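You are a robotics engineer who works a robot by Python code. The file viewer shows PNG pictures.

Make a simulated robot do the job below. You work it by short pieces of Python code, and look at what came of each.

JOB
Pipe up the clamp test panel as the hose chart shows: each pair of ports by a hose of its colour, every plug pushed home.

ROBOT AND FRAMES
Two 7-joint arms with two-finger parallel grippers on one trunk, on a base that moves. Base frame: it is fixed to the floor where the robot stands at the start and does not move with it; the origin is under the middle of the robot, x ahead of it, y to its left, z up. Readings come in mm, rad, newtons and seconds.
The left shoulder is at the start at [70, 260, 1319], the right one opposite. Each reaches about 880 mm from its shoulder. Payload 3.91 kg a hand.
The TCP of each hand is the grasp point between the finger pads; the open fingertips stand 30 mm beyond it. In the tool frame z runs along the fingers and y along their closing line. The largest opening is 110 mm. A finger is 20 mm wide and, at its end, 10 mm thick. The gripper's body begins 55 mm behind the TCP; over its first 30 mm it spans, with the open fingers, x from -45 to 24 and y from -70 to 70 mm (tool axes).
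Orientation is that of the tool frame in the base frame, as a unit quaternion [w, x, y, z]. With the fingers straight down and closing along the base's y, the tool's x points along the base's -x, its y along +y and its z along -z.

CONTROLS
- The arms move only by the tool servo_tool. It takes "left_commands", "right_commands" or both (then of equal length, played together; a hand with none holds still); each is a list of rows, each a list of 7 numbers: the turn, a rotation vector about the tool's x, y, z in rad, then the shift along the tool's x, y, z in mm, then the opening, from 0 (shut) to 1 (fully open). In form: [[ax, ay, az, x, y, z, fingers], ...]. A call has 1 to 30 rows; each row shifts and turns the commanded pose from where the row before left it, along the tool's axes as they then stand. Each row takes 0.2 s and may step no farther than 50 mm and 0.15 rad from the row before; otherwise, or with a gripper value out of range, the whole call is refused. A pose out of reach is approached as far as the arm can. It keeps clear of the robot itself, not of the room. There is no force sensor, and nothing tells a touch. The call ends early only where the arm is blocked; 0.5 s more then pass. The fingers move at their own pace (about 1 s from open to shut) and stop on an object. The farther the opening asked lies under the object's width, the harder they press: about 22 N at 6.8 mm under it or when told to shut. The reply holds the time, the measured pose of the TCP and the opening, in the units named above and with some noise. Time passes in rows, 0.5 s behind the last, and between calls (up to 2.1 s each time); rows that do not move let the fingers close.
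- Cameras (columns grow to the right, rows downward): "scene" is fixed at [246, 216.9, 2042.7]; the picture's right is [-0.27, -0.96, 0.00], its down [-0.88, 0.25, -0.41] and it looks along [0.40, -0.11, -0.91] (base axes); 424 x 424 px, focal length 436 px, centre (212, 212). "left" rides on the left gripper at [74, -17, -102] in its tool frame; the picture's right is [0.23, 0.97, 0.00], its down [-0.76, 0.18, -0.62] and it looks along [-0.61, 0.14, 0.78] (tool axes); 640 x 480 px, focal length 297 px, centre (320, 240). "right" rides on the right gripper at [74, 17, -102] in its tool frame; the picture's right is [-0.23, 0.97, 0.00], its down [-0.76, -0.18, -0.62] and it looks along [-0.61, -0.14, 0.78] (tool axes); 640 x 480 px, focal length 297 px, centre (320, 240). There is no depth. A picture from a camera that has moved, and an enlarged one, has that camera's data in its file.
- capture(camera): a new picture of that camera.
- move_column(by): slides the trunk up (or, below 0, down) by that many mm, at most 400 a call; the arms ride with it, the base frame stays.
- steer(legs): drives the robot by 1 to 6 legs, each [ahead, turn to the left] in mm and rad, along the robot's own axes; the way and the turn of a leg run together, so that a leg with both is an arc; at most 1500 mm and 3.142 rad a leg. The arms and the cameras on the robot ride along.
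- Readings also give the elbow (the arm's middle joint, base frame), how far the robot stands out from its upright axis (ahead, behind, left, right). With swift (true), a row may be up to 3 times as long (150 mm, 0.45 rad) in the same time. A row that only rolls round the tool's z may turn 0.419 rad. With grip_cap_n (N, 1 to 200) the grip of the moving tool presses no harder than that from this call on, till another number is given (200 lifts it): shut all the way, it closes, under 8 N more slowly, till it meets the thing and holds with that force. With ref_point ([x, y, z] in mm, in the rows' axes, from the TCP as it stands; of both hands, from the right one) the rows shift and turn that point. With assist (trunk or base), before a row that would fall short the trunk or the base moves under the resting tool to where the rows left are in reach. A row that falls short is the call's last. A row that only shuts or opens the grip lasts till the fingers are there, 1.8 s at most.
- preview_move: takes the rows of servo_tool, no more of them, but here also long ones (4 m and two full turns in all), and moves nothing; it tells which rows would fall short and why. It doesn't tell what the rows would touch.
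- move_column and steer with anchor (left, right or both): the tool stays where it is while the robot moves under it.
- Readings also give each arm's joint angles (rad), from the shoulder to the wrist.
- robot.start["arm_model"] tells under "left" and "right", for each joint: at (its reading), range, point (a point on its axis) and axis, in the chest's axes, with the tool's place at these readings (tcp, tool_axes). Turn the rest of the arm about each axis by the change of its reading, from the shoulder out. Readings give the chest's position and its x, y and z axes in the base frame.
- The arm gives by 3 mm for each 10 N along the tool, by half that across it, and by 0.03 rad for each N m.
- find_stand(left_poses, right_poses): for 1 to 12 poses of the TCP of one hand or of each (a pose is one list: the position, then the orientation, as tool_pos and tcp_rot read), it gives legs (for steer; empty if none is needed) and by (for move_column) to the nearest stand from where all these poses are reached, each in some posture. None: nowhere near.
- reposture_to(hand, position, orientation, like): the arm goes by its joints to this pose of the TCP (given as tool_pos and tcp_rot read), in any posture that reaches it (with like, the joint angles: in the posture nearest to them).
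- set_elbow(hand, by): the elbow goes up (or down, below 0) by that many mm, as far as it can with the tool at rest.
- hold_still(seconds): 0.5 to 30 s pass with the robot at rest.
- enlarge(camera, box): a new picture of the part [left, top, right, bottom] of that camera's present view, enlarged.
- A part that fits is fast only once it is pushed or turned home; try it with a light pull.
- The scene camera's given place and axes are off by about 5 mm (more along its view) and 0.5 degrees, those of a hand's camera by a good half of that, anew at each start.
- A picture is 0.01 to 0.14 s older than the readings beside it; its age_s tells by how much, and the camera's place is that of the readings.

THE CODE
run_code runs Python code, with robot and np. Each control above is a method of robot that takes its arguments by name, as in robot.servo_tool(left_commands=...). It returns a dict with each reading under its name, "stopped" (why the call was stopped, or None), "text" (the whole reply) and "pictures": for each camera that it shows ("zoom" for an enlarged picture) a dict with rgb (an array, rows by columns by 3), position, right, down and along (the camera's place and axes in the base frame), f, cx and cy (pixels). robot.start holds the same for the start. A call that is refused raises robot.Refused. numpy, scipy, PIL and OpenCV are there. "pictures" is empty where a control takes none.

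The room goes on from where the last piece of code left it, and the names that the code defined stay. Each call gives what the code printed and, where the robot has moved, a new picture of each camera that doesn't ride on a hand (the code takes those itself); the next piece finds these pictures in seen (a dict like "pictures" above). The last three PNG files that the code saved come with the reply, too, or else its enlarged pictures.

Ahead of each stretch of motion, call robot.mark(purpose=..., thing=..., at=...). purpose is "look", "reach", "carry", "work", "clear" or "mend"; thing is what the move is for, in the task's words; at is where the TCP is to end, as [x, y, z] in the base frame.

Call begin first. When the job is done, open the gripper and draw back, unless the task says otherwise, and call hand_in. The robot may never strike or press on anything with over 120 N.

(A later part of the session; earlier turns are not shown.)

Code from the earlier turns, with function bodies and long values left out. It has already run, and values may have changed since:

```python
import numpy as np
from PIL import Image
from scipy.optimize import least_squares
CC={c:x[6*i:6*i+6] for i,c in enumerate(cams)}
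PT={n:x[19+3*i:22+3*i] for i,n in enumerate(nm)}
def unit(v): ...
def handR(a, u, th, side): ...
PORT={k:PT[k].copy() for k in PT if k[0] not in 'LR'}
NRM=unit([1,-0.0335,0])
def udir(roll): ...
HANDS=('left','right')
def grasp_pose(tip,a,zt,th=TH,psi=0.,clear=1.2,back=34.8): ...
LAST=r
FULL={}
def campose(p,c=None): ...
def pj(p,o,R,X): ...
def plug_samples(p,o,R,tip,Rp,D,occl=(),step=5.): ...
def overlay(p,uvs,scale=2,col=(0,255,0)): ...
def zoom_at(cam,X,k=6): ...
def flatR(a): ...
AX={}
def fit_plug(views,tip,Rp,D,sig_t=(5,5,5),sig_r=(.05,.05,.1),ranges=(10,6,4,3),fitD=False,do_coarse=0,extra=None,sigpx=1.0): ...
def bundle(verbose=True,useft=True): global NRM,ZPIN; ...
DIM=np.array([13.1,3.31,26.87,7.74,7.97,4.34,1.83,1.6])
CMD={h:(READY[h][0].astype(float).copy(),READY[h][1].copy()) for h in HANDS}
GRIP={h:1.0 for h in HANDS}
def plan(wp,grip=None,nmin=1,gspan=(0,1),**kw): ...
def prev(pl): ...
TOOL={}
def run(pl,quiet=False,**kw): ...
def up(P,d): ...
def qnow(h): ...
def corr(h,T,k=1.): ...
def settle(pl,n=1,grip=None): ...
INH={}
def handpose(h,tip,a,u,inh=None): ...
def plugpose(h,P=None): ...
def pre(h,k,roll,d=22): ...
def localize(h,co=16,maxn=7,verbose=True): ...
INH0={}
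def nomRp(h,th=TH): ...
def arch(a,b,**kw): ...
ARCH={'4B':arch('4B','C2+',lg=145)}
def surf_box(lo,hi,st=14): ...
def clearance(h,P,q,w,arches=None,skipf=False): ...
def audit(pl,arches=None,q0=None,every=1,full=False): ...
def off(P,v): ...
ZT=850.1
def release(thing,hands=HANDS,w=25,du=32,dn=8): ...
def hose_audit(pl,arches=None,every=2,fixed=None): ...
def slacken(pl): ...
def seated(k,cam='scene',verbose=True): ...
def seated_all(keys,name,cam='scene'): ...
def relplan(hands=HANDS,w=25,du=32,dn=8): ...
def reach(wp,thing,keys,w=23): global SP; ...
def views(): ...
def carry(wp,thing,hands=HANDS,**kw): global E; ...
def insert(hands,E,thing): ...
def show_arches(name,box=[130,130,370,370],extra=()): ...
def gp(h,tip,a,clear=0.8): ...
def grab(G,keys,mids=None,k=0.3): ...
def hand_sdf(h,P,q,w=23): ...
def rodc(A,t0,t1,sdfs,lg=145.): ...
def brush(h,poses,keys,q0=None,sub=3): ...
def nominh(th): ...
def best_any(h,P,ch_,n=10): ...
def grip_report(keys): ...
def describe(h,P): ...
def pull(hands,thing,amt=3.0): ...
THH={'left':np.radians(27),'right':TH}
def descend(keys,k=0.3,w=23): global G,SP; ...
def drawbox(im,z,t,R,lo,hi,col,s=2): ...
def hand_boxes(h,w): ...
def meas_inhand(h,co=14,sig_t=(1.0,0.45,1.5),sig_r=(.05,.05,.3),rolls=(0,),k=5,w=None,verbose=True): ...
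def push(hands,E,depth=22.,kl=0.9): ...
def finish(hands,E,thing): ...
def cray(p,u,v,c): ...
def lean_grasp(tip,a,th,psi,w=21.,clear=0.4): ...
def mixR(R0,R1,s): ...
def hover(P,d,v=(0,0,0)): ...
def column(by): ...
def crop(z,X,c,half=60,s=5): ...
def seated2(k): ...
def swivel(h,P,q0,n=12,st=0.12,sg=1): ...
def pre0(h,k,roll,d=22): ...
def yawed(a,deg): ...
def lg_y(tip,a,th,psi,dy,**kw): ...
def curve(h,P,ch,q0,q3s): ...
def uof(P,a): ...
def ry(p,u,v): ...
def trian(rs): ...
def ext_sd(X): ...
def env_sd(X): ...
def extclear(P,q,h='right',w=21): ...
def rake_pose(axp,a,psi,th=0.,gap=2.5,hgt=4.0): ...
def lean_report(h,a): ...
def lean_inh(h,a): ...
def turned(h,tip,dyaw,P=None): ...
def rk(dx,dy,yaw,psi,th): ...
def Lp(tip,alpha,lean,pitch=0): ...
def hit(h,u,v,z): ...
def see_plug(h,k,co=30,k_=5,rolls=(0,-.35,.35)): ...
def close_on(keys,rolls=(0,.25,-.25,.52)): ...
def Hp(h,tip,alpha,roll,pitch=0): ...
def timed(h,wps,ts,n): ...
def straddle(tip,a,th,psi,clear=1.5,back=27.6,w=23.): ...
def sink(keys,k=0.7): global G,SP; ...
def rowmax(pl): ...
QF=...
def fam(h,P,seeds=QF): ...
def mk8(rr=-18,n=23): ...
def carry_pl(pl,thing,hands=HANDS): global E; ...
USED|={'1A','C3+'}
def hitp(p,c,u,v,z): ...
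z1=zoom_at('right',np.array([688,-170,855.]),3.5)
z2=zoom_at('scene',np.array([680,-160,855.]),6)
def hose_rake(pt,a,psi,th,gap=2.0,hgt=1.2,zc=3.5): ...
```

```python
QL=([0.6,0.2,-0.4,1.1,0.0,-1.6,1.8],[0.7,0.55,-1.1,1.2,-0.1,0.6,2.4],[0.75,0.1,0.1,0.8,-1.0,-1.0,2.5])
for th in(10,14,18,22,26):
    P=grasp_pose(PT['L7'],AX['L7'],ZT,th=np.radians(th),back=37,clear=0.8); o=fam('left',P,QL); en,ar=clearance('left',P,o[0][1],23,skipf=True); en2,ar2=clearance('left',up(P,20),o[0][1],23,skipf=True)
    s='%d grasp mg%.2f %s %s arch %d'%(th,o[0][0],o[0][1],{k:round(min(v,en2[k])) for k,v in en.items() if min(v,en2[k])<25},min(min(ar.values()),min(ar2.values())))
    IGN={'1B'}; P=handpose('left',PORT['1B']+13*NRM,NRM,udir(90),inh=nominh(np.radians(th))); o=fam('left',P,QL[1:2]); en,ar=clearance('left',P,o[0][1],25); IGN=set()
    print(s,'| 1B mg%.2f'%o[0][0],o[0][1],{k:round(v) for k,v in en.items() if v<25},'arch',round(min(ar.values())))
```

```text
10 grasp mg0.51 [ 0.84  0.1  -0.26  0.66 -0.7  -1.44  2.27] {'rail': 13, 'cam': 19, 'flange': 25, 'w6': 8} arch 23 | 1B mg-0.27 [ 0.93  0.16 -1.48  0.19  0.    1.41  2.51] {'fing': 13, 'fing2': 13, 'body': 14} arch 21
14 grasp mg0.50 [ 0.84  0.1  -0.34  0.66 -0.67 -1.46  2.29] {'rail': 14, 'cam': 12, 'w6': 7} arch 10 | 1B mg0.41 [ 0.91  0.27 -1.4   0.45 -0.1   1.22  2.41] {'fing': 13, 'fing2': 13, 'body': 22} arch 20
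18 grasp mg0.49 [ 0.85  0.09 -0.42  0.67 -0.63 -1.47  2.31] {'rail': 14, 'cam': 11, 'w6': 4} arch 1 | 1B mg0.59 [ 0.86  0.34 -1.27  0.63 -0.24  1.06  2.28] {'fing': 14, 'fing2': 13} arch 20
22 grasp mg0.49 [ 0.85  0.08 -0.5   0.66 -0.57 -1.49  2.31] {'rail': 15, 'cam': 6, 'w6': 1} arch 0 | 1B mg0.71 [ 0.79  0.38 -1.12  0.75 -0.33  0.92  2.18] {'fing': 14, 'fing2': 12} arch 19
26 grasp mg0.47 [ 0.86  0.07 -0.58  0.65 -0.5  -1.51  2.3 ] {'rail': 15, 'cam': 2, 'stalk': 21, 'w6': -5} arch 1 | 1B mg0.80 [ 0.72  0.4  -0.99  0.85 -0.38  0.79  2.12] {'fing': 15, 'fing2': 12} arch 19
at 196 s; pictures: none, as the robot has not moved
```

```python
THH['left']=np.radians(18)
def gpl(tip,a,psi=3.,dyaw=0.,th=None,back=37.):
    a2=yawed(a,dyaw); return grasp_pose(np.array([tip[0],tip[1],ZPIN])-27*a+27*a2,a2,ZT,th=THH['left'] if th is None else th,psi=np.radians(psi),back=back,clear=0.5)
G={'left':gpl(PT['L7'],AX['L7'],3,-4)}
hp=np.array([684.8,-152.]); aK=yawed(np.array([0,-1.,0]),4); RK=hose_rake(hp,aK,45,-25); RKh=hover(RK,20,(-2,0,6))
cl=CMD['left']; cr=CMD['right']; HL=off(G['left'],[-8,6,20])
Rs=Hp('right',[0,0,0],92,-58,0)[1]
Rw=[(cr[0]+[-55,-12,32],mixR(cr[1],Rs,0.3)),(np.array([512,-175,1200.]),Rs),(np.array([490,-262,1105.]),mixR(Rs,RK[1],0.3)),(np.array([525,-255,985.]),mixR(Rs,RK[1],0.75)),(np.array([605,-200,922.]),RK[1]),RKh]
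Lw=[(cl[0]+[-12,55,-8],cl[1]),(np.array([618,255,965.]),mixR(cl[1],HL[1],0.45)),(HL[0]+[-12,8,14],mixR(cl[1],HL[1],0.9)),HL]
wp={'left':Lw,'right':Rw}
pl=settle(plan(wp,grip={'left':23/110,'right':0.},gspan=(0.5,0.75)),1); audit(pl); pv=prev(pl); rowmax(pl)
```

```text
left ik True min margin 0.02 end q [ 0.85  0.16 -0.43  0.78 -1.06 -1.45  2.67]
   env  33 64 71 71 70 70 69 68 68 67 67 66 64 58 52 46 40 34 28 22 16 17
   hose 39 70 92 100 105 110 104 94 84 75 68 62 54 46 44 49 58 48 37 23 14 13
right ik True min margin 0.03 end q [ 0.61  0.44 -0.75  1.22 -0.55 -0.35  2.7 ]
   env  21 47 64 73 87 98 105 111 123 125 115 114 111 106 95 72 54 39 26 18 10(fing) 10(fing)
   hose 15 21 26 16 7 5 16 34 51 70 61 58 70 85 81 43 14 6 31 53 61 61
preview n=22: every row is in reach
left max turn 0.104 shift 31.7
right max turn 0.115 shift 34.9
at 196 s; pictures: scene
```

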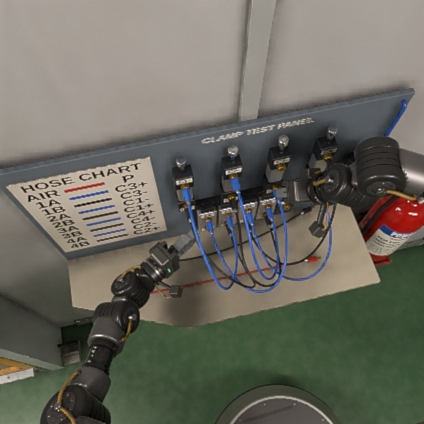

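```python
Rw=[(cr[0]+[-55,-12,36],mixR(cr[1],Rs,0.3)),(np.array([508,-175,1206.]),Rs),(np.array([490,-264,1105.]),mixR(Rs,RK[1],0.3)),(np.array([525,-262,975.]),mixR(Rs,RK[1],0.75)),(np.array([605,-207,916.]),RK[1]),RKh]
wp={'left':Lw,'right':Rw}
pl=settle(plan(wp,grip={'left':23/110,'right':0.},gspan=(0.5,0.75)),1); audit(pl); pv=prev(pl); assert 'every row' in pv['text']
robot.mark(purpose='reach',thing='black hose for 1B to C3-',at=G['left'][0].tolist()); run(pl); print(LAST['chest axes'])
SP={'left':see_plug('left','L7')}
zr=zoom_at('right',np.r_[hp,ZT+4],2.5); Image.fromarray(np.hstack([SP['left'][2],zr['rgb'].astype(np.uint8)])).save('a.png'); views()
```

```text
left ik True min margin 0.02 end q [ 0.85  0.16 -0.43  0.78 -1.06 -1.45  2.67]
   env  33 64 71 71 70 70 69 68 68 67 67 66 64 58 52 46 40 34 28 22 16 17
   hose 39 70 92 100 105 110 104 94 84 75 68 62 54 46 44 49 58 48 37 23 14 13
right ik True min margin 0.04 end q [ 0.62  0.44 -0.76  1.22 -0.55 -0.35  2.7 ]
   env  21 47 66 77 91 100 108 113 123 126 114 112 109 103 86 63 46 33 22 17 10(fing) 10(fing)
   hose 15 23 28 19 11 10 22 39 53 72 63 60 75 93 86 51 26 16 33 53 61 61
preview n=22: every row is in reach
t 200.4 stopped None trunk 1369.3
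  left [645.65 267.68 904.66] err [-0.3   2.06  1.59] [-0.18  0.07  0.09] w 23.8 q [ 0.91  0.17 -0.54  0.72 -1.18 -1.36  2.82]
  right [ 665.34 -174.1   898.53] err [-0.39  0.28 -0.87] [0.13 0.23 0.06] w 0.0 q [ 0.62  0.45 -0.77  1.22 -0.54 -0.34  2.71]
[[1.0, 0.0023, 0.0], [-0.0023, 1.0, -0.0001], [0.0, 0.0001, 1.0]]
L7 seen [659.81 295.55 857.74] d [ 0.2  -0.33  0.6 ] yaw -0.4 roll 0 n 267 inl 0.82
at 200 s; pictures: scene, a.png, b.png, c.png
```

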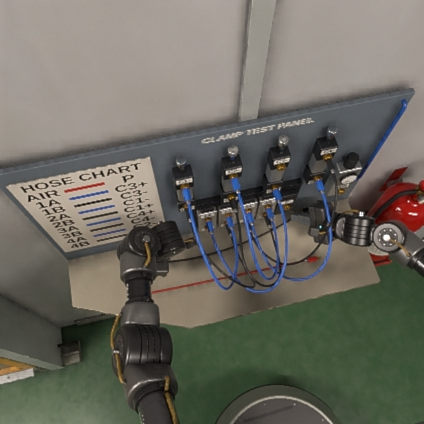

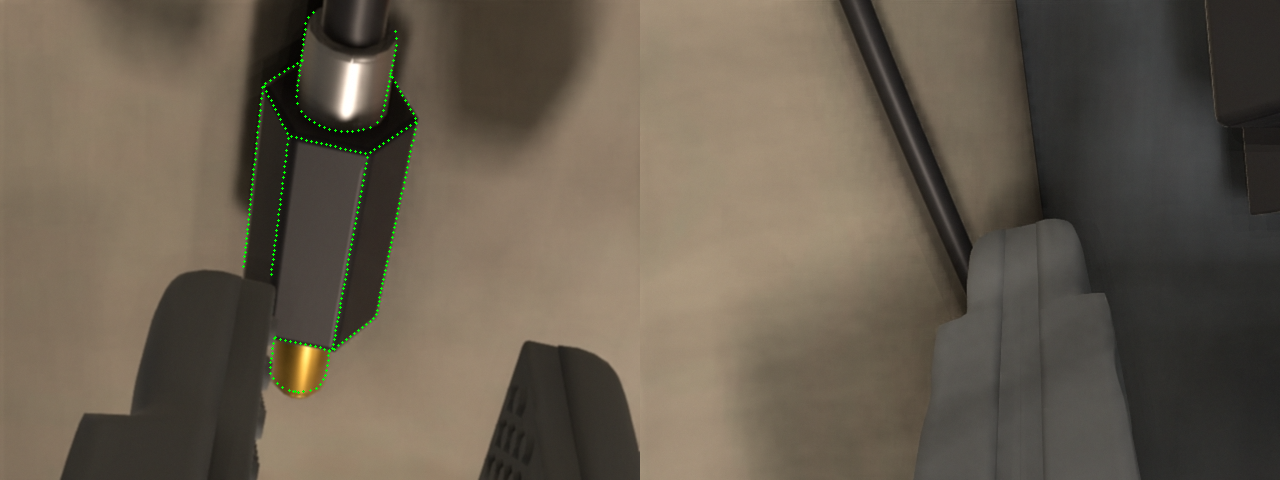

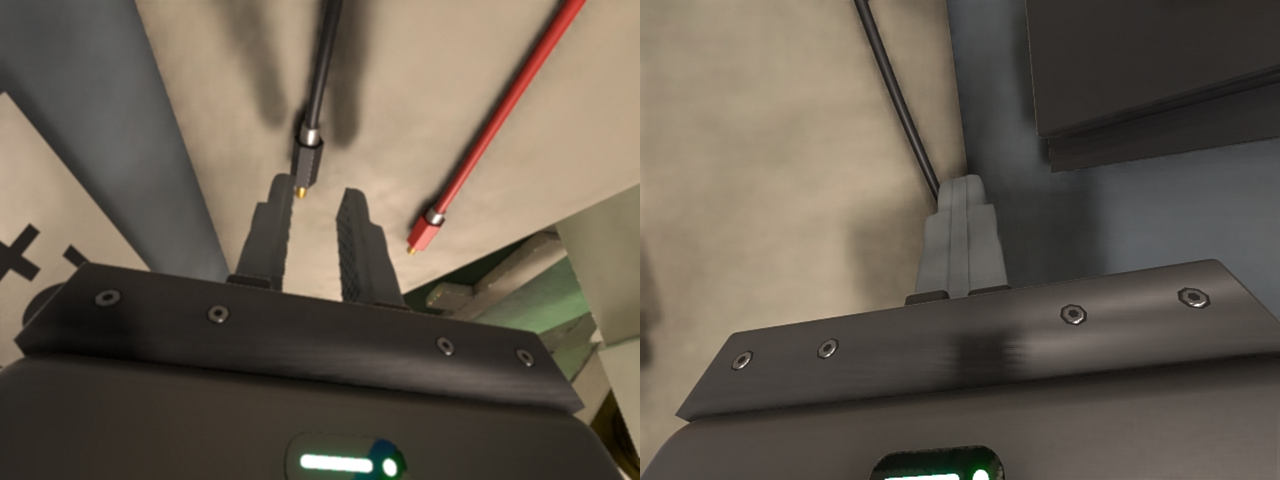

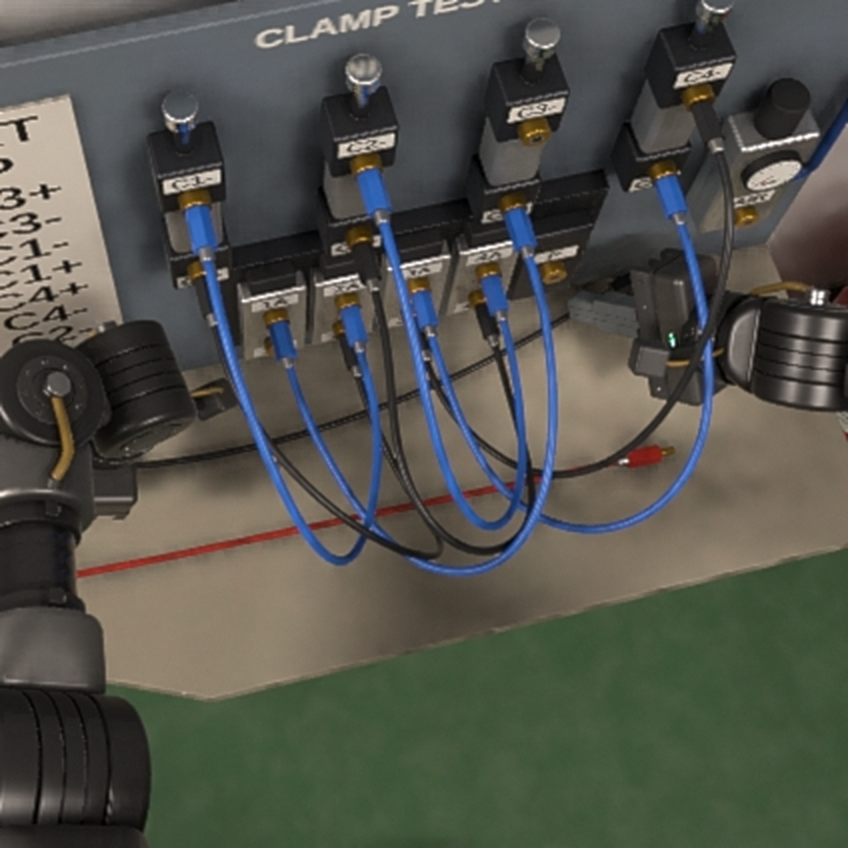

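```python
pts=[hitp(zr,CC['right'],u,v,ZT+3.8) for u,v in((217,5),(270,130),(322,243))]; print(np.round(pts,1))
d_=unit(pts[2]-pts[1]); hp=(pts[2]+d_*((-152-pts[2][1])/d_[1]))[:2]; print(hp,d_)
RK=hose_rake(hp,aK,45,-25,gap=2.5,hgt=1.0)
G={'left':gpl(SP['left'][0],SP['left'][1],3,-3)}
TL_=corr('left',G['left'],0.6); TR_=corr('right',RK,0.5)
pl=settle(plan({'left':[off(TL_,[-1,0,13]),TL_],'right':[hover(TR_,10,(1,0,1)),TR_]},nmin=5),1); audit(pl); run(pl); print(LAST['chest axes'])
KEYS={'left':'L7'}; SP={'left':see_plug('left','L7',co=40)}; grip_report(KEYS)
zr=zoom_at('right',np.r_[hp,ZT+4],3); Image.fromarray(zr['rgb'].astype(np.uint8)).save('a.png')
fb=surf_box(*hand_boxes('right',0)['fing'])@TOOL['right'][1].T+TOOL['right'][0]; print('finger low',fb[:,2].min()-ZT,'x max',fb[:,0].max())
```

```text
[[ 669.6 -103.4  853.9]
 [ 676.8 -127.9  853.9]
 [ 685.2 -152.7  853.9]]
[ 684.94 -152.  ] [ 0.32 -0.95  0.  ]
left ik True min margin 0.26 end q [ 0.84  0.13 -0.49  0.72 -0.81 -1.4   2.48]
   env  12(w6) 8(w6) 8(fing) 2(fing) 0(fing) 0(fing)
   hose 13 11 13 18 20 20
right ik True min margin 0.33 end q [ 0.6   0.33 -0.63  1.07 -0.56 -0.34  2.52]
   env  7(fing) 3(fing) 0(fing) -3(fing) -4(fing) -4(fing)
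   hose 60 57 55 52 51 51
t 202.0 stopped None trunk 1369.1
  left [652.86 260.52 887.03] err [-1.38  2.47  4.91] [-0.13  0.17  0.18] w 23.8 q [ 0.92  0.14 -0.6   0.63 -0.97 -1.29  2.68]
  right [ 680.87 -164.62  880.56] err [-0.29  0.51 -0.26] [ 0.06 -0.18 -0.13] w 0.0 q [ 0.65  0.39 -0.79  1.09 -0.5  -0.28  2.65]
[[1.0, 0.0023, -0.0002], [-0.0023, 1.0, -0.0001], [0.0002, 0.0001, 1.0]]
L7 seen [657.6  297.73 859.01] d [-2.    1.84  1.87] yaw 0.0 roll 0 n 289 inl 0.79
left corner below axis 3.6 behind tip 37.9 side 1.1 yaw 3.3
finger low 1.2528153034940033 x max 709.9259092498882
at 202 s; pictures: scene, b.png, a.png
```

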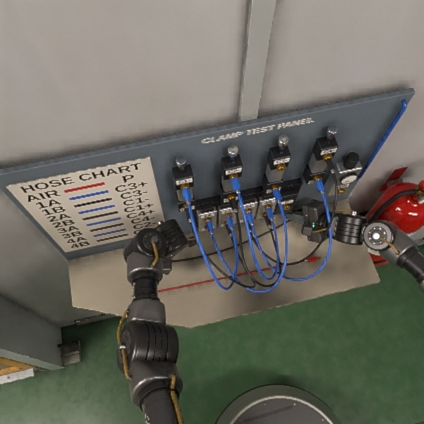

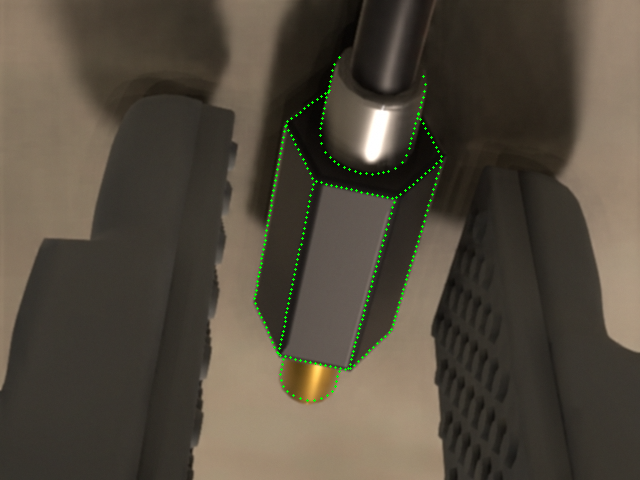

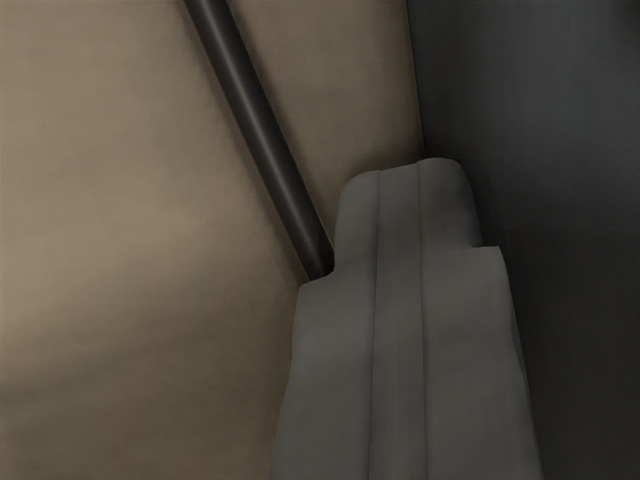

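```python
h='left'; Pn=off(CMD[h],np.array([0,0,-1.7])+0.8*CMD[h][1][:,1])
tipl=(SP[h][0]-(TOOL[h][0]+Pn[0]-CMD[h][0]))@TOOL[h][1]; tipl[1]=0.2
run({h:([Pn,Pn,Pn],np.array([GRIP[h],GRIP[h],0.]))})
INH0[h]=(tipl,nomRp(h,THH[h])); im=meas_inhand(h,rolls=(0,.25,-.25),sig_t=(1,0.5,1.0)); INH0[h]=INH[h]; Image.fromarray(im).save('a.png')
a_=INH[h][1][:,2]; c_=np.array([10,0,30.])-INH[h][0]; print('corner below axis',np.linalg.norm(c_-(c_@a_)*a_).round(1),'behind',-(c_@a_).round(1),describe(h,CMD[h]))
t0=plugpose('left',CMD['left'])[0]; dR=CMD['right'][0]-RK[0]
def hk(dx,dy,yaw,psi,th): return off(hose_rake(hp+[dx,dy],yawed(np.array([0,-1.,0]),yaw),psi,th,gap=0,hgt=1.0),dR)
def mk7(lean=45,pit=-18,xe=545,n=14):
    Lw=[Hp('left',t0+[-12,-3,16],8,8,-2),Hp('left',t0+[-45,-25,32],8,lean*.5,pit*.4),Hp('left',t0+[-85,-62,39],8,lean*.85,pit*.8),Hp('left',[xe,205,t0[2]+42],8,lean,pit)]
    Rw=[hk(-5,-2,4,45,-25),hk(-35,-24,4,42,-21),hk(-78,-60,4,37,-15),hk(-118,-90,4,32,-8)]
    ts=[2,5,8.5,12]
    return settle({'left':(timed('left',Lw,ts,n),np.zeros(n)),'right':(timed('right',Rw,ts,n),np.zeros(n))},1)
for lean,pit in((40,-15),(50,-18)):
    pl=mk7(lean,pit); audit(pl); pv=prev(pl); rowmax(pl)
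```

```text
t 203.2 stopped None trunk 1369.1
  left [653.88 259.9  881.93] err [0.43 1.73 1.56] [-0.29  0.18  0.21] w 14.5 q [ 0.92  0.14 -0.61  0.62 -0.96 -1.28  2.67]
  right [ 680.76 -164.92  880.46] err [-0.4   0.2  -0.37] [ 0.06 -0.17 -0.13] w 0.0 q [ 0.65  0.39 -0.79  1.09 -0.5  -0.28  2.65]
left in hand: moved(side,u,axial) [-0.05  0.52  0.51] tilt 15.9 yaw -0.6 inl 0.82
corner below axis 4.6 behind 38.4 (array([661., 296., 855.]), 10, 3, 2)
left ik True min margin 0.31 end q [ 0.25  0.4  -0.68  1.9  -0.11 -1.32  2.52]
   env  2(fing) 11(fing) 17 23 28 31 34 36 38 39 40 41 41 42 42
   hose 20 18 20 20 22 20 18 21 11 2(2A:cam) -4(2A:cam) -3(2B:cam) -7(2B:cam) -7(2B:cam) -7(2B:cam)
right ik True min margin 0.31 end q [ 0.27  0.34 -0.21  1.59 -0.88 -1.    2.63]
   env  -3(fing) -3(fing) -3(fing) -3(fing) -3(fing) -3(fing) -3(fing) -2(fing) -2(fing) -2(fing) -2(fing) -2(fing) -2(fing) -2(fing) -2(fing)
   hose 52 53 55 59 63 62 55 50 45 42 39 37 35 35 35
preview n=15: every row is in reach
left max turn 0.079 shift 16.2
right max turn 0.041 shift 14.9
left ik True min margin 0.31 end q [ 0.31  0.51 -1.03  1.91  0.47 -1.15  2.38]
   env  2(fing) 11(fing) 17 23 28 31 33 36 37 38 39 40 41 41 41
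   hose 20 18 20 25 27 25 26 24 14 4(2A:cam) 4(2A:cam) 6 5 5 5
right ik True min margin 0.31 end q [ 0.27  0.34 -0.21  1.59 -0.88 -1.    2.63]
   env  -3(fing) -3(fing) -3(fing) -3(fing) -3(fing) -3(fing) -3(fing) -2(fing) -2(fing) -2(fing) -2(fing) -2(fing) -2(fing) -2(fing) -2(fing)
   hose 52 53 55 59 63 62 55 50 45 42 39 37 35 35 35
preview n=15: every row is in reach
left max turn 0.109 shift 16.7
right max turn 0.041 shift 14.9
at 203 s; pictures: scene, a.png
```

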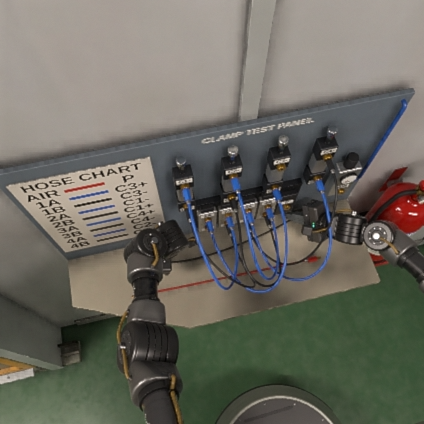

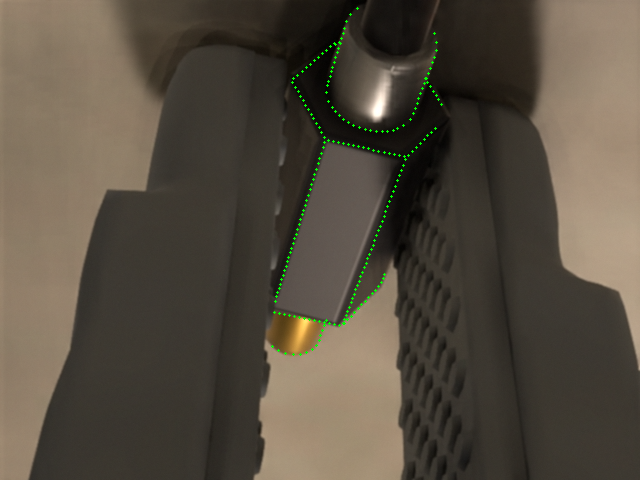

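```python
pl=mk7(51,-17,545,13); pv=prev(pl); assert 'every row' in pv['text']
robot.mark(purpose='carry',thing='black hose for 1B to C3-, forward from the panel',at=pl['left'][0][-1][0].tolist()); run(pl); print(LAST['chest axes'])
Image.fromarray(meas_inhand('left')).save('a.png'); views()
```

```text
preview n=14: every row is in reach
t 206.3 stopped None trunk 1370.0
  left [520.98 180.68 925.77] err [0.68 2.82 1.43] [ 0.04  0.31 -0.03] w 14.5 q [ 0.38  0.55 -1.16  1.9   0.56 -1.16  2.4 ]
  right [ 564.36 -245.91  882.55] err [-0.17  0.6  -0.66] [0.13 0.12 0.04] w 0.0 q [ 0.29  0.39 -0.28  1.59 -0.87 -0.96  2.7 ]
[[1.0, 0.0024, -0.0001], [-0.0024, 1.0, -0.0001], [0.0001, 0.0001, 1.0]]
left in hand: moved(side,u,axial) [ 0.08  0.17 -0.68] tilt 16.2 yaw -0.4 inl 0.79
at 207 s; pictures: scene, a.png, b.png, c.png
```

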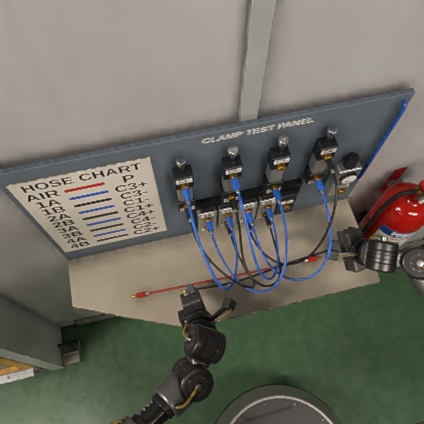

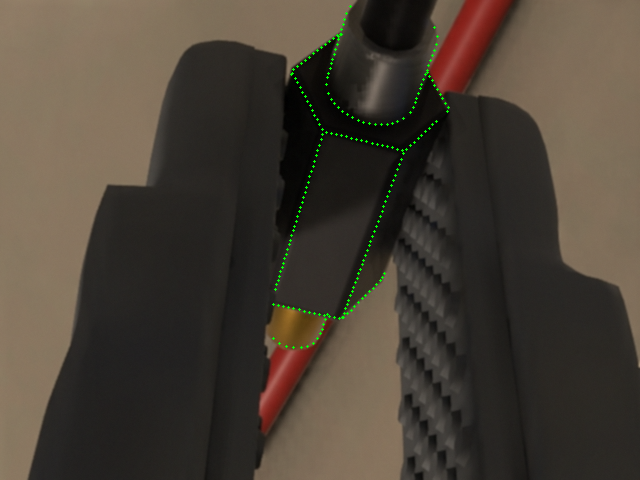

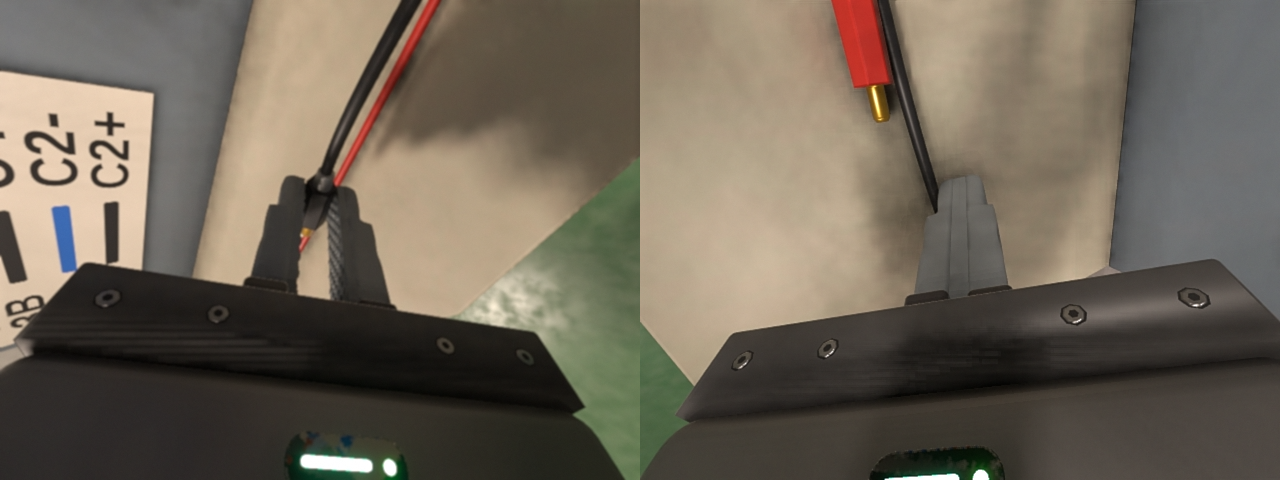

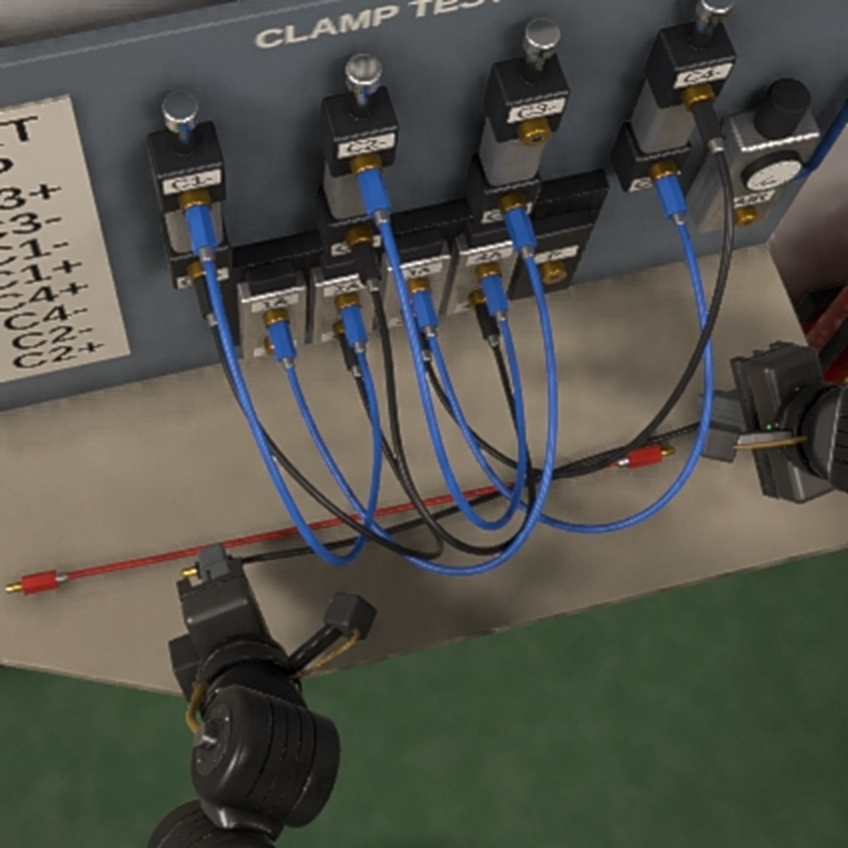

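```python
pts=[hit('right',u,v,ZT+4) for u,v in((245,5),(265,90),(294,195))]; print(np.round(pts,1))
a=unit((pts[2]-pts[1])*[1,1,0]); tL7=plugpose('left')[0]
dist=lambda s: np.linalg.norm((pts[2]+s*a-tL7)[:2])-538
s=least_squares(lambda s:dist(s[0]),[90.]).x[0]; PT['R7']=np.r_[(pts[2]+s*a)[:2],ZPIN]; AX['R7']=yawed(a,1); print(PT['R7'],AX['R7'])
THH['right']=np.radians(27); G={'right':gp('right',PT['R7'],AX['R7'])}
cr=CMD['right']; Hh=off(G['right'],[0,-10,20])
wp={'right':[(cr[0]+[3,-8,19],cr[1]),(np.array([(cr[0][0]+Hh[0][0])/2,Hh[0][1]+6,Hh[0][2]+5]),mixR(cr[1],Hh[1],0.5)),Hh]}
audit(settle(plan(wp,grip={'right':23/110},gspan=(0.5,0.7)),1))
KEYS={'right':'R7'}
reach(wp,'right plug of the black hose',KEYS); print(LAST['chest axes'])
Image.fromarray(FULL['right']['rgb'].astype(np.uint8)).save('b.png')
```

```text
[[ 562.7 -163.2  854.1]
 [ 562.9 -191.1  854.1]
 [ 565.4 -237.2  854.1]]
[ 570.45 -330.28  856.87] [ 0.07 -1.    0.  ]
right ik True min margin 0.08 end q [ 0.53  0.15 -0.22  1.26 -0.86 -1.89  2.45]
   env  13(fing) 20 21 22 22 22 21 21 21 20 20
   hose 26 31 38 43 49 35 17 0(3A:w6) -7(3A:w6) -9(3A:w6) -10(3A:w6)
preview n=11: every row is in reach
t 208.8 stopped None trunk 1370.0
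  left [521.33 180.46 925.91] err [1.02 2.6  1.58] [ 0.03  0.35 -0.05] w 14.5 q [ 0.38  0.55 -1.16  1.9   0.56 -1.16  2.4 ]
  right [ 568.44 -300.71  902.57] err [ 0.91 -1.04  0.4 ] [-0.2  -0.18 -0.24] w 22.8 q [ 0.55  0.13 -0.16  1.23 -1.   -1.91  2.56]
R7 seen [ 570.63 -327.13  856.69] d [ 0.18  3.16 -0.18] yaw -3.3 roll 0 n 169 inl 0.7
[[1.0, 0.0023, -0.0005], [-0.0023, 1.0, -0.0002], [0.0005, 0.0002, 1.0]]
at 209 s; pictures: scene, a.png, b.png
```

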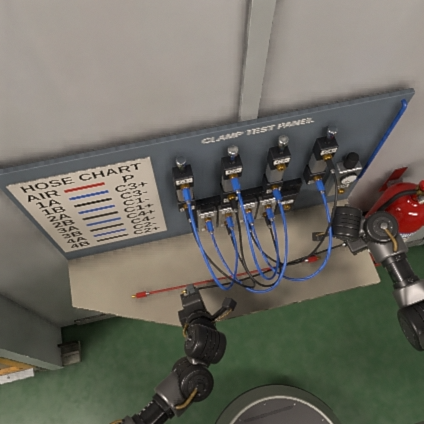

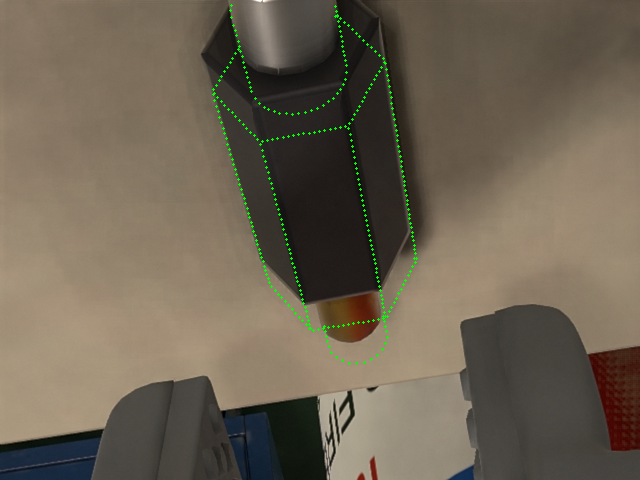

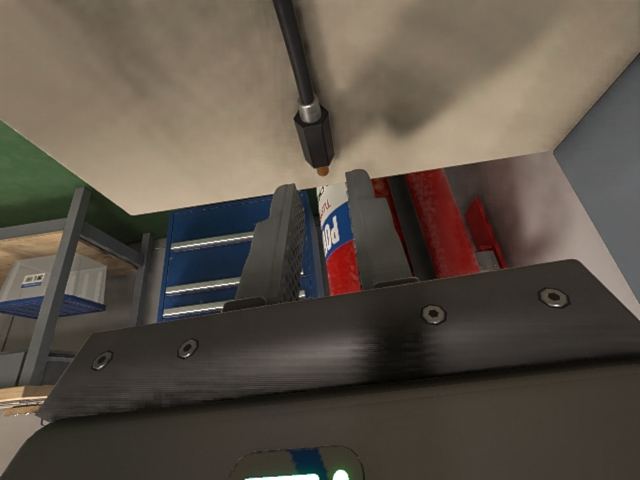

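```python
PT['R7']=np.array([570.3,-320.5,ZPIN]); AX['R7']=yawed(AX['R7'],-3)
SP={'right':see_plug('right','R7',co=40)}; Image.fromarray(SP['right'][2]).save('c.png')
PT['R7'][:2]=SP['right'][0][:2]; AX['R7']=SP['right'][1]
descend(KEYS); print(LAST['chest axes'])
```

```text
R7 seen [ 570.42 -322.88  856.69] d [ 0.12 -2.38 -0.18] yaw -0.6 roll 0 n 313 inl 0.8
t 209.9 stopped None trunk 1369.9
  left [521.36 179.46 927.12] err [1.06 1.6  2.79] [0.11 0.34 0.03] w 14.5 q [ 0.38  0.55 -1.16  1.9   0.56 -1.16  2.4 ]
  right [ 569.77 -282.48  881.41] err [-0.03 -0.62 -0.64] [-0.26 -0.08 -0.02] w 22.8 q [ 0.57  0.14 -0.29  1.14 -0.86 -1.84  2.58]
R7 seen [ 569.49 -321.63  855.75] d [-0.93  1.25 -1.12] yaw 0.0 roll 0 n 275 inl 0.83
right corner below axis 5.6 behind tip 34.3 side -0.6 yaw -0.0
[[1.0, 0.0023, -0.0003], [-0.0023, 1.0, 0.0002], [0.0003, -0.0002, 1.0]]
at 210 s; pictures: scene, c.png, b.png
```

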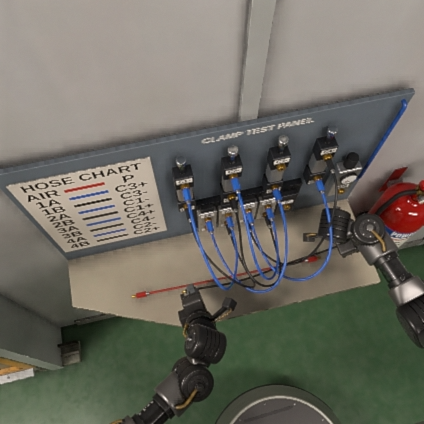

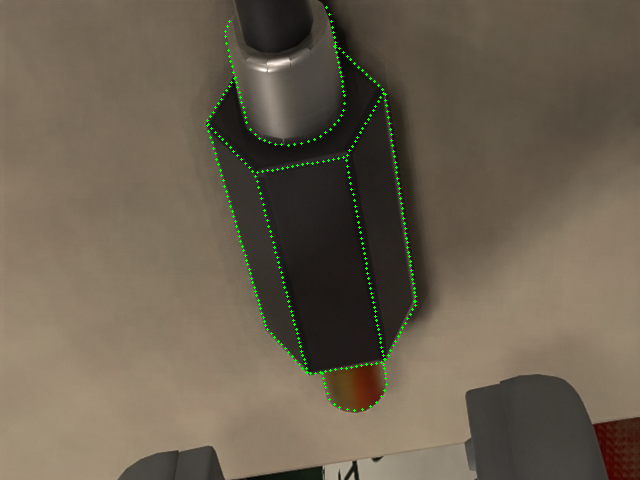

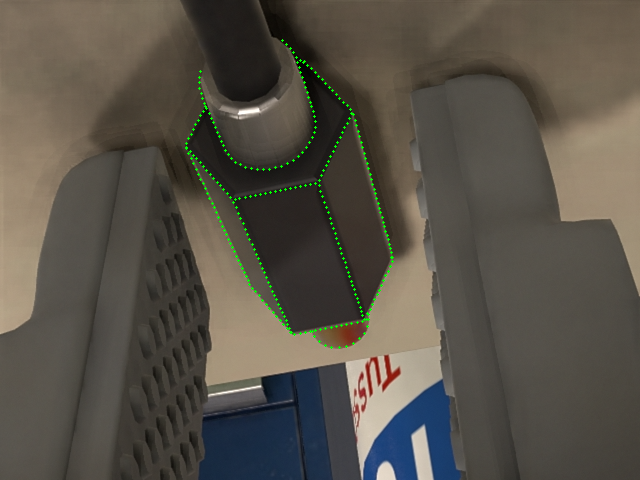

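```python
def nudge_close(h,dv,rolls=(0,.25,-.25,.52)):
    Pn=off(CMD[h],dv); tipl=(SP[h][0]-(TOOL[h][0]+np.array(dv)))@TOOL[h][1]; tipl[1]=0.2
    run({h:([Pn,Pn],np.array([GRIP[h],0.]))})
    INH0[h]=(tipl,nomRp(h,THH[h])); im=meas_inhand(h,rolls=rolls,sig_t=(1,0.5,1.0)); INH0[h]=INH[h]; Image.fromarray(im).save('a.png')
    a_=INH[h][1][:,2]; c_=np.array([10,0,30.])-INH[h][0]; print('corner below axis',np.linalg.norm(c_-(c_@a_)*a_).round(1),'behind',-(c_@a_).round(1),describe(h,CMD[h]))
nudge_close('right',-1.6*AX['R7'])
TG={'left':'1B','right':'C3-'}; IGN={'C3-'}
for ro in(-20,-28,-35,-42,-50):
    o2=[]
    for d in(20,-13):
        P=pre('right','C3-',ro,d); o=fam('right',P,QF[:2]); en,ar=clearance('right',P,o[0][1],25); ke=min(en,key=en.get); ka=min(ar,key=ar.get); o2.append('mg%.2f %s %s%d %s %d'%(o[0][0],o[0][1],ke,en[ke],ka,ar[ka]))
    print(ro,o2)
IGN={'1B'}
for ro in(70,80,90):
    P=pre('left','1B',ro,-22); o=fam('left',P,QL[1:2]); P=pre('left','1B',ro,-13); en,ar=clearance('left',P,o[0][1],25); print(ro,o[0],{k:round(v) for k,v in en.items() if v<25},{k:round(v) for k,v in ar.items() if v<25})
IGN=set()
```

```text
t 210.6 stopped None trunk 1369.9
  left [521.36 179.84 927.1 ] err [1.06 1.97 2.77] [0.09 0.34 0.03] w 14.5 q [ 0.38  0.55 -1.16  1.9   0.56 -1.16  2.4 ]
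  right [ 570.66 -279.71  880.65] err [ 0.88  0.55 -1.4 ] [-0.3  -0.2  -0.03] w 14.4 q [ 0.57  0.13 -0.3   1.14 -0.86 -1.84  2.58]
right in hand: moved(side,u,axial) [0.22 0.56 0.9 ] tilt 27.7 yaw 0.7 inl 0.78
corner below axis 6.5 behind 36.8 (array([ 571., -322.,  857.]), 1, 0, -1)
-20 ['mg-0.02 [ 1.68  0.39 -1.4   1.74 -1.35 -0.28  3.01] fing48 3B:rail 65', 'mg0.10 [ 1.71  0.37 -1.46  1.59 -1.27 -0.24  2.9 ] fing15 3B:rail 56']
-28 ['mg0.02 [ 1.57  0.46 -1.26  1.78 -1.31 -0.32  2.97] fing48 3B:rail 53', 'mg0.14 [ 1.59  0.44 -1.32  1.64 -1.23 -0.27  2.86] fing15 3B:rail 46']
-35 ['mg0.08 [ 1.45  0.51 -1.14  1.81 -1.26 -0.34  2.92] rail45 3B:rail 43', 'mg0.19 [ 1.48  0.49 -1.19  1.67 -1.19 -0.29  2.81] fing15 3B:rail 36']
-42 ['mg0.14 [ 1.33  0.54 -1.01  1.83 -1.21 -0.34  2.86] rail37 3B:rail 31', 'mg0.24 [ 1.37  0.52 -1.07  1.69 -1.14 -0.29  2.76] fing15 3B:rail 26']
-50 ['mg0.21 [ 1.19  0.57 -0.87  1.85 -1.14 -0.33  2.79] rail32 3B:rail 18', 'mg0.30 [ 1.23  0.55 -0.92  1.71 -1.08 -0.28  2.7 ] rail7 3B:rail 14']
70 (np.float64(0.8441484683724674), array([ 0.97,  0.44, -1.3 ,  0.88, -0.52,  0.66,  2.14])) {'fing': 12, 'fing2': 5} {'1A:fing': 19, '1A:fing2': 12}
80 (np.float64(0.6860083362589032), array([ 0.94,  0.39, -1.33,  0.72, -0.37,  0.9 ,  2.21])) {'fing': 14, 'fing2': 8} {'1A:fing': 22, '1A:fing2': 15}
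90 (np.float64(0.4345179245132026), array([ 0.9 ,  0.28, -1.37,  0.47, -0.12,  1.18,  2.4 ])) {'fing': 15, 'fing2': 13} {'1A:fing': 23, '1A:fing2': 20}
at 211 s; pictures: scene, a.png
```

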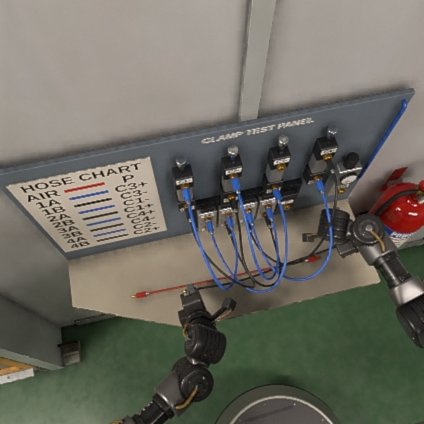

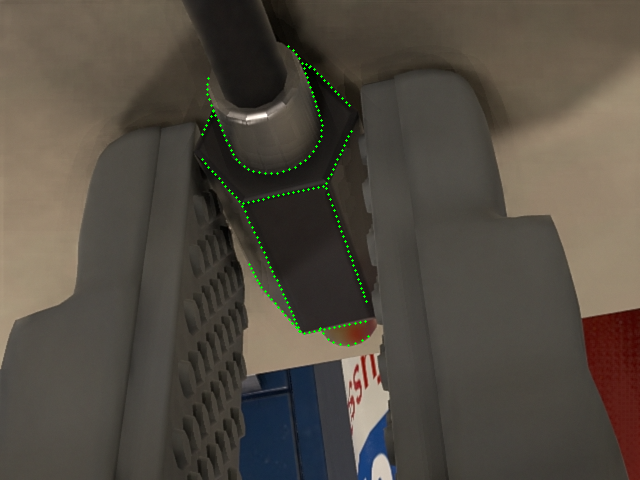

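```python
tl=plugpose('left',CMD['left'])[0]; tr=plugpose('right',CMD['right'])[0]
def mk7c(n=29,rr=-46,rl=82):
    Lw=[Hp('left',[538,207,898],10,52,-16),Hp('left',[520,212,902],18,55,-13),Hp('left',[512,205,906],36,60,-9),Hp('left',[520,170,918],66,70,-3),Hp('left',[535,140,930],84,78,0),Hp('left',[555,128,940],90,80,0),Hp('left',[585,115,950],92,rl,0),Hp('left',[622,102,958],92,rl),pre('left','1B',rl,20)]
    Rw=[Hp('right',tr+[-8,-2,10],2,-5,-7),Hp('right',[540,-305,880],9,-26,-14),Hp('right',[500,-245,900],30,-48,-12),Hp('right',[480,-185,965],72,-63,-3),Hp('right',[486,-160,1075],93,-68,3),Hp('right',[505,-120,1165],98,-68,8),Hp('right',[555,-78,1220],97,-59,7),Hp('right',[615,-67,1218],92,rr-4,2),pre('right','C3-',rr,20)]
    ts=[1.3,4.2,8,13.8,17.6,20.8,23.6,25.8,27.2]
    return settle(slacken({'left':(timed('left',Lw,ts,n),np.zeros(n)),'right':(timed('right',Rw,ts,n),np.zeros(n))}),1)
pl=mk7c(); audit(pl); sh=hose_audit(pl); pv=prev(pl); rowmax(pl)
```

```text
slack added [1, 1, 0, 0, 0, 0, 0, 0, 0, 0, 0, 0, 0, 0, 0, 0, 4, 19, 28, 33, 34, 34, 32, 29, 20, 10, 2, 0, 0]
left ik True min margin 0.51 end q [ 0.85  0.52 -1.35  1.01 -0.22  0.79  2.32]
   env  40 40 41 42 43 43 44 44 45 46 47 48 50 51 49 47 45 48 52 56 60 64 66 69 69 56 39 26 19 19
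   hose 8 14 24 38 52 67 82 97 101 104 104 101 97 93 89 84 75 62 52 44 38 32 26 20 17 17 18 18 18 18
right ik True min margin 0.03 end q [ 1.56  0.65 -1.45  1.88 -0.81 -0.23  2.95]
   env  6(fing) 14(fing) 19 23 27 30 33 37 43 50 58 67 78 91 107 132 162 171 166 158 154 142 123 106 90 76 57 42 34 34
   hose -11(3A:w6) -7(3A:w6) 6 31 17 9 29 52 65 68 74 82 73 65 52 35 23 20 23 30 25 31 41 44 36 32 30 26 24 24
0: chord 438 mid(536,-54,865) low 2 arch 482B own 61
2: chord 437 mid(507,-52,876) low 20 arch 542B own 61
4: chord 425 mid(462,-45,880) low 26 arch 692B own 61
6: chord 394 mid(403,-28,878) low 38 arch 922B own 60
8: chord 367 mid(366,-13,881) low 57 arch 1052B own 59
10: chord 349 mid(347,-6,888) low 59 arch 1023A own 60
12: chord 334 mid(334,-4,897) low 62 arch 913A own 62
14: chord 325 mid(330,-7,910) low 66 arch 703A own 63
16: chord 322 mid(338,-16,940) low 72 arch 453A own 64
18: chord 307 mid(341,-22,968) low 83 arch 513A own 64
20: chord 304 mid(352,-17,998) low 94 arch 553B own 64
22: chord 306 mid(372,-7,1032) low 103 arch 421A own 63
24: chord 307 mid(404,0,1056) low 107 arch 322B own 63
26: chord 306 mid(447,2,1069) low 106 arch 02B own 64
28: chord 301 mid(473,3,1069) low 106 arch -31A own 63
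29: chord 301 mid(473,3,1069) low 106 arch -31A own 63
preview n=30: every row is in reach
left max turn 0.101 shift 19.8
right max turn 0.140 shift 33.4
at 211 s; pictures: scene
```

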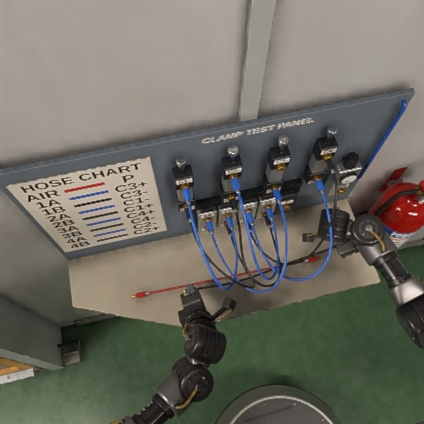

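```python
carry_pl(pl,'black hose to 1B and C3-')
for h in HANDS: localize(h)
```

```text
preview n=30: every row is in reach
t 217.4 stopped None trunk 1372.2
  left [620.73 127.59 968.74] err [-0.03  3.15  4.49] [ 0.22  0.06 -0.05] w 14.4 q [ 0.88  0.53 -1.44  1.03 -0.11  0.79  2.4 ]
  right [ 609.76  -85.08 1228.11] err [ 0.27  0.07 -0.73] [-0.12  0.33  0.05] w 14.4 q [ 1.72  0.65 -1.72  1.89 -0.62 -0.19  3.01]
[[1.0, 0.0024, -0.0001], [-0.0024, 1.0, 0.0], [0.0001, 0.0, 1.0]]
left in hand: moved(side,u,axial) [ 0.37  0.12 -0.3 ] tilt 15.6 yaw 0.0 inl 0.85
left 1B tip rel port (in,left,up) [-19.95   2.22   3.29] axis deg [ 0.58 -0.42] give [0.09 2.76 4.46]
right in hand: moved(side,u,axial) [-0.55 -0.15 -0.5 ] tilt 27.7 yaw -0.3 inl 0.83
right C3- tip rel port (in,left,up) [-19.98  -0.89  -1.29] axis deg [-0.72 -0.97] give [ 0.27  0.08 -0.73]
left fix [-0.4  -0.51 -0.72] [-0.01  0.01  0.  ] ['1B', 'P'] res 0.3
right fix [ 0.33 -0.68  0.21] [-0.05 -0.02 -0.01] ['P'] res 0.3
at 218 s; pictures: scene, a.png, b.png, c.png
```

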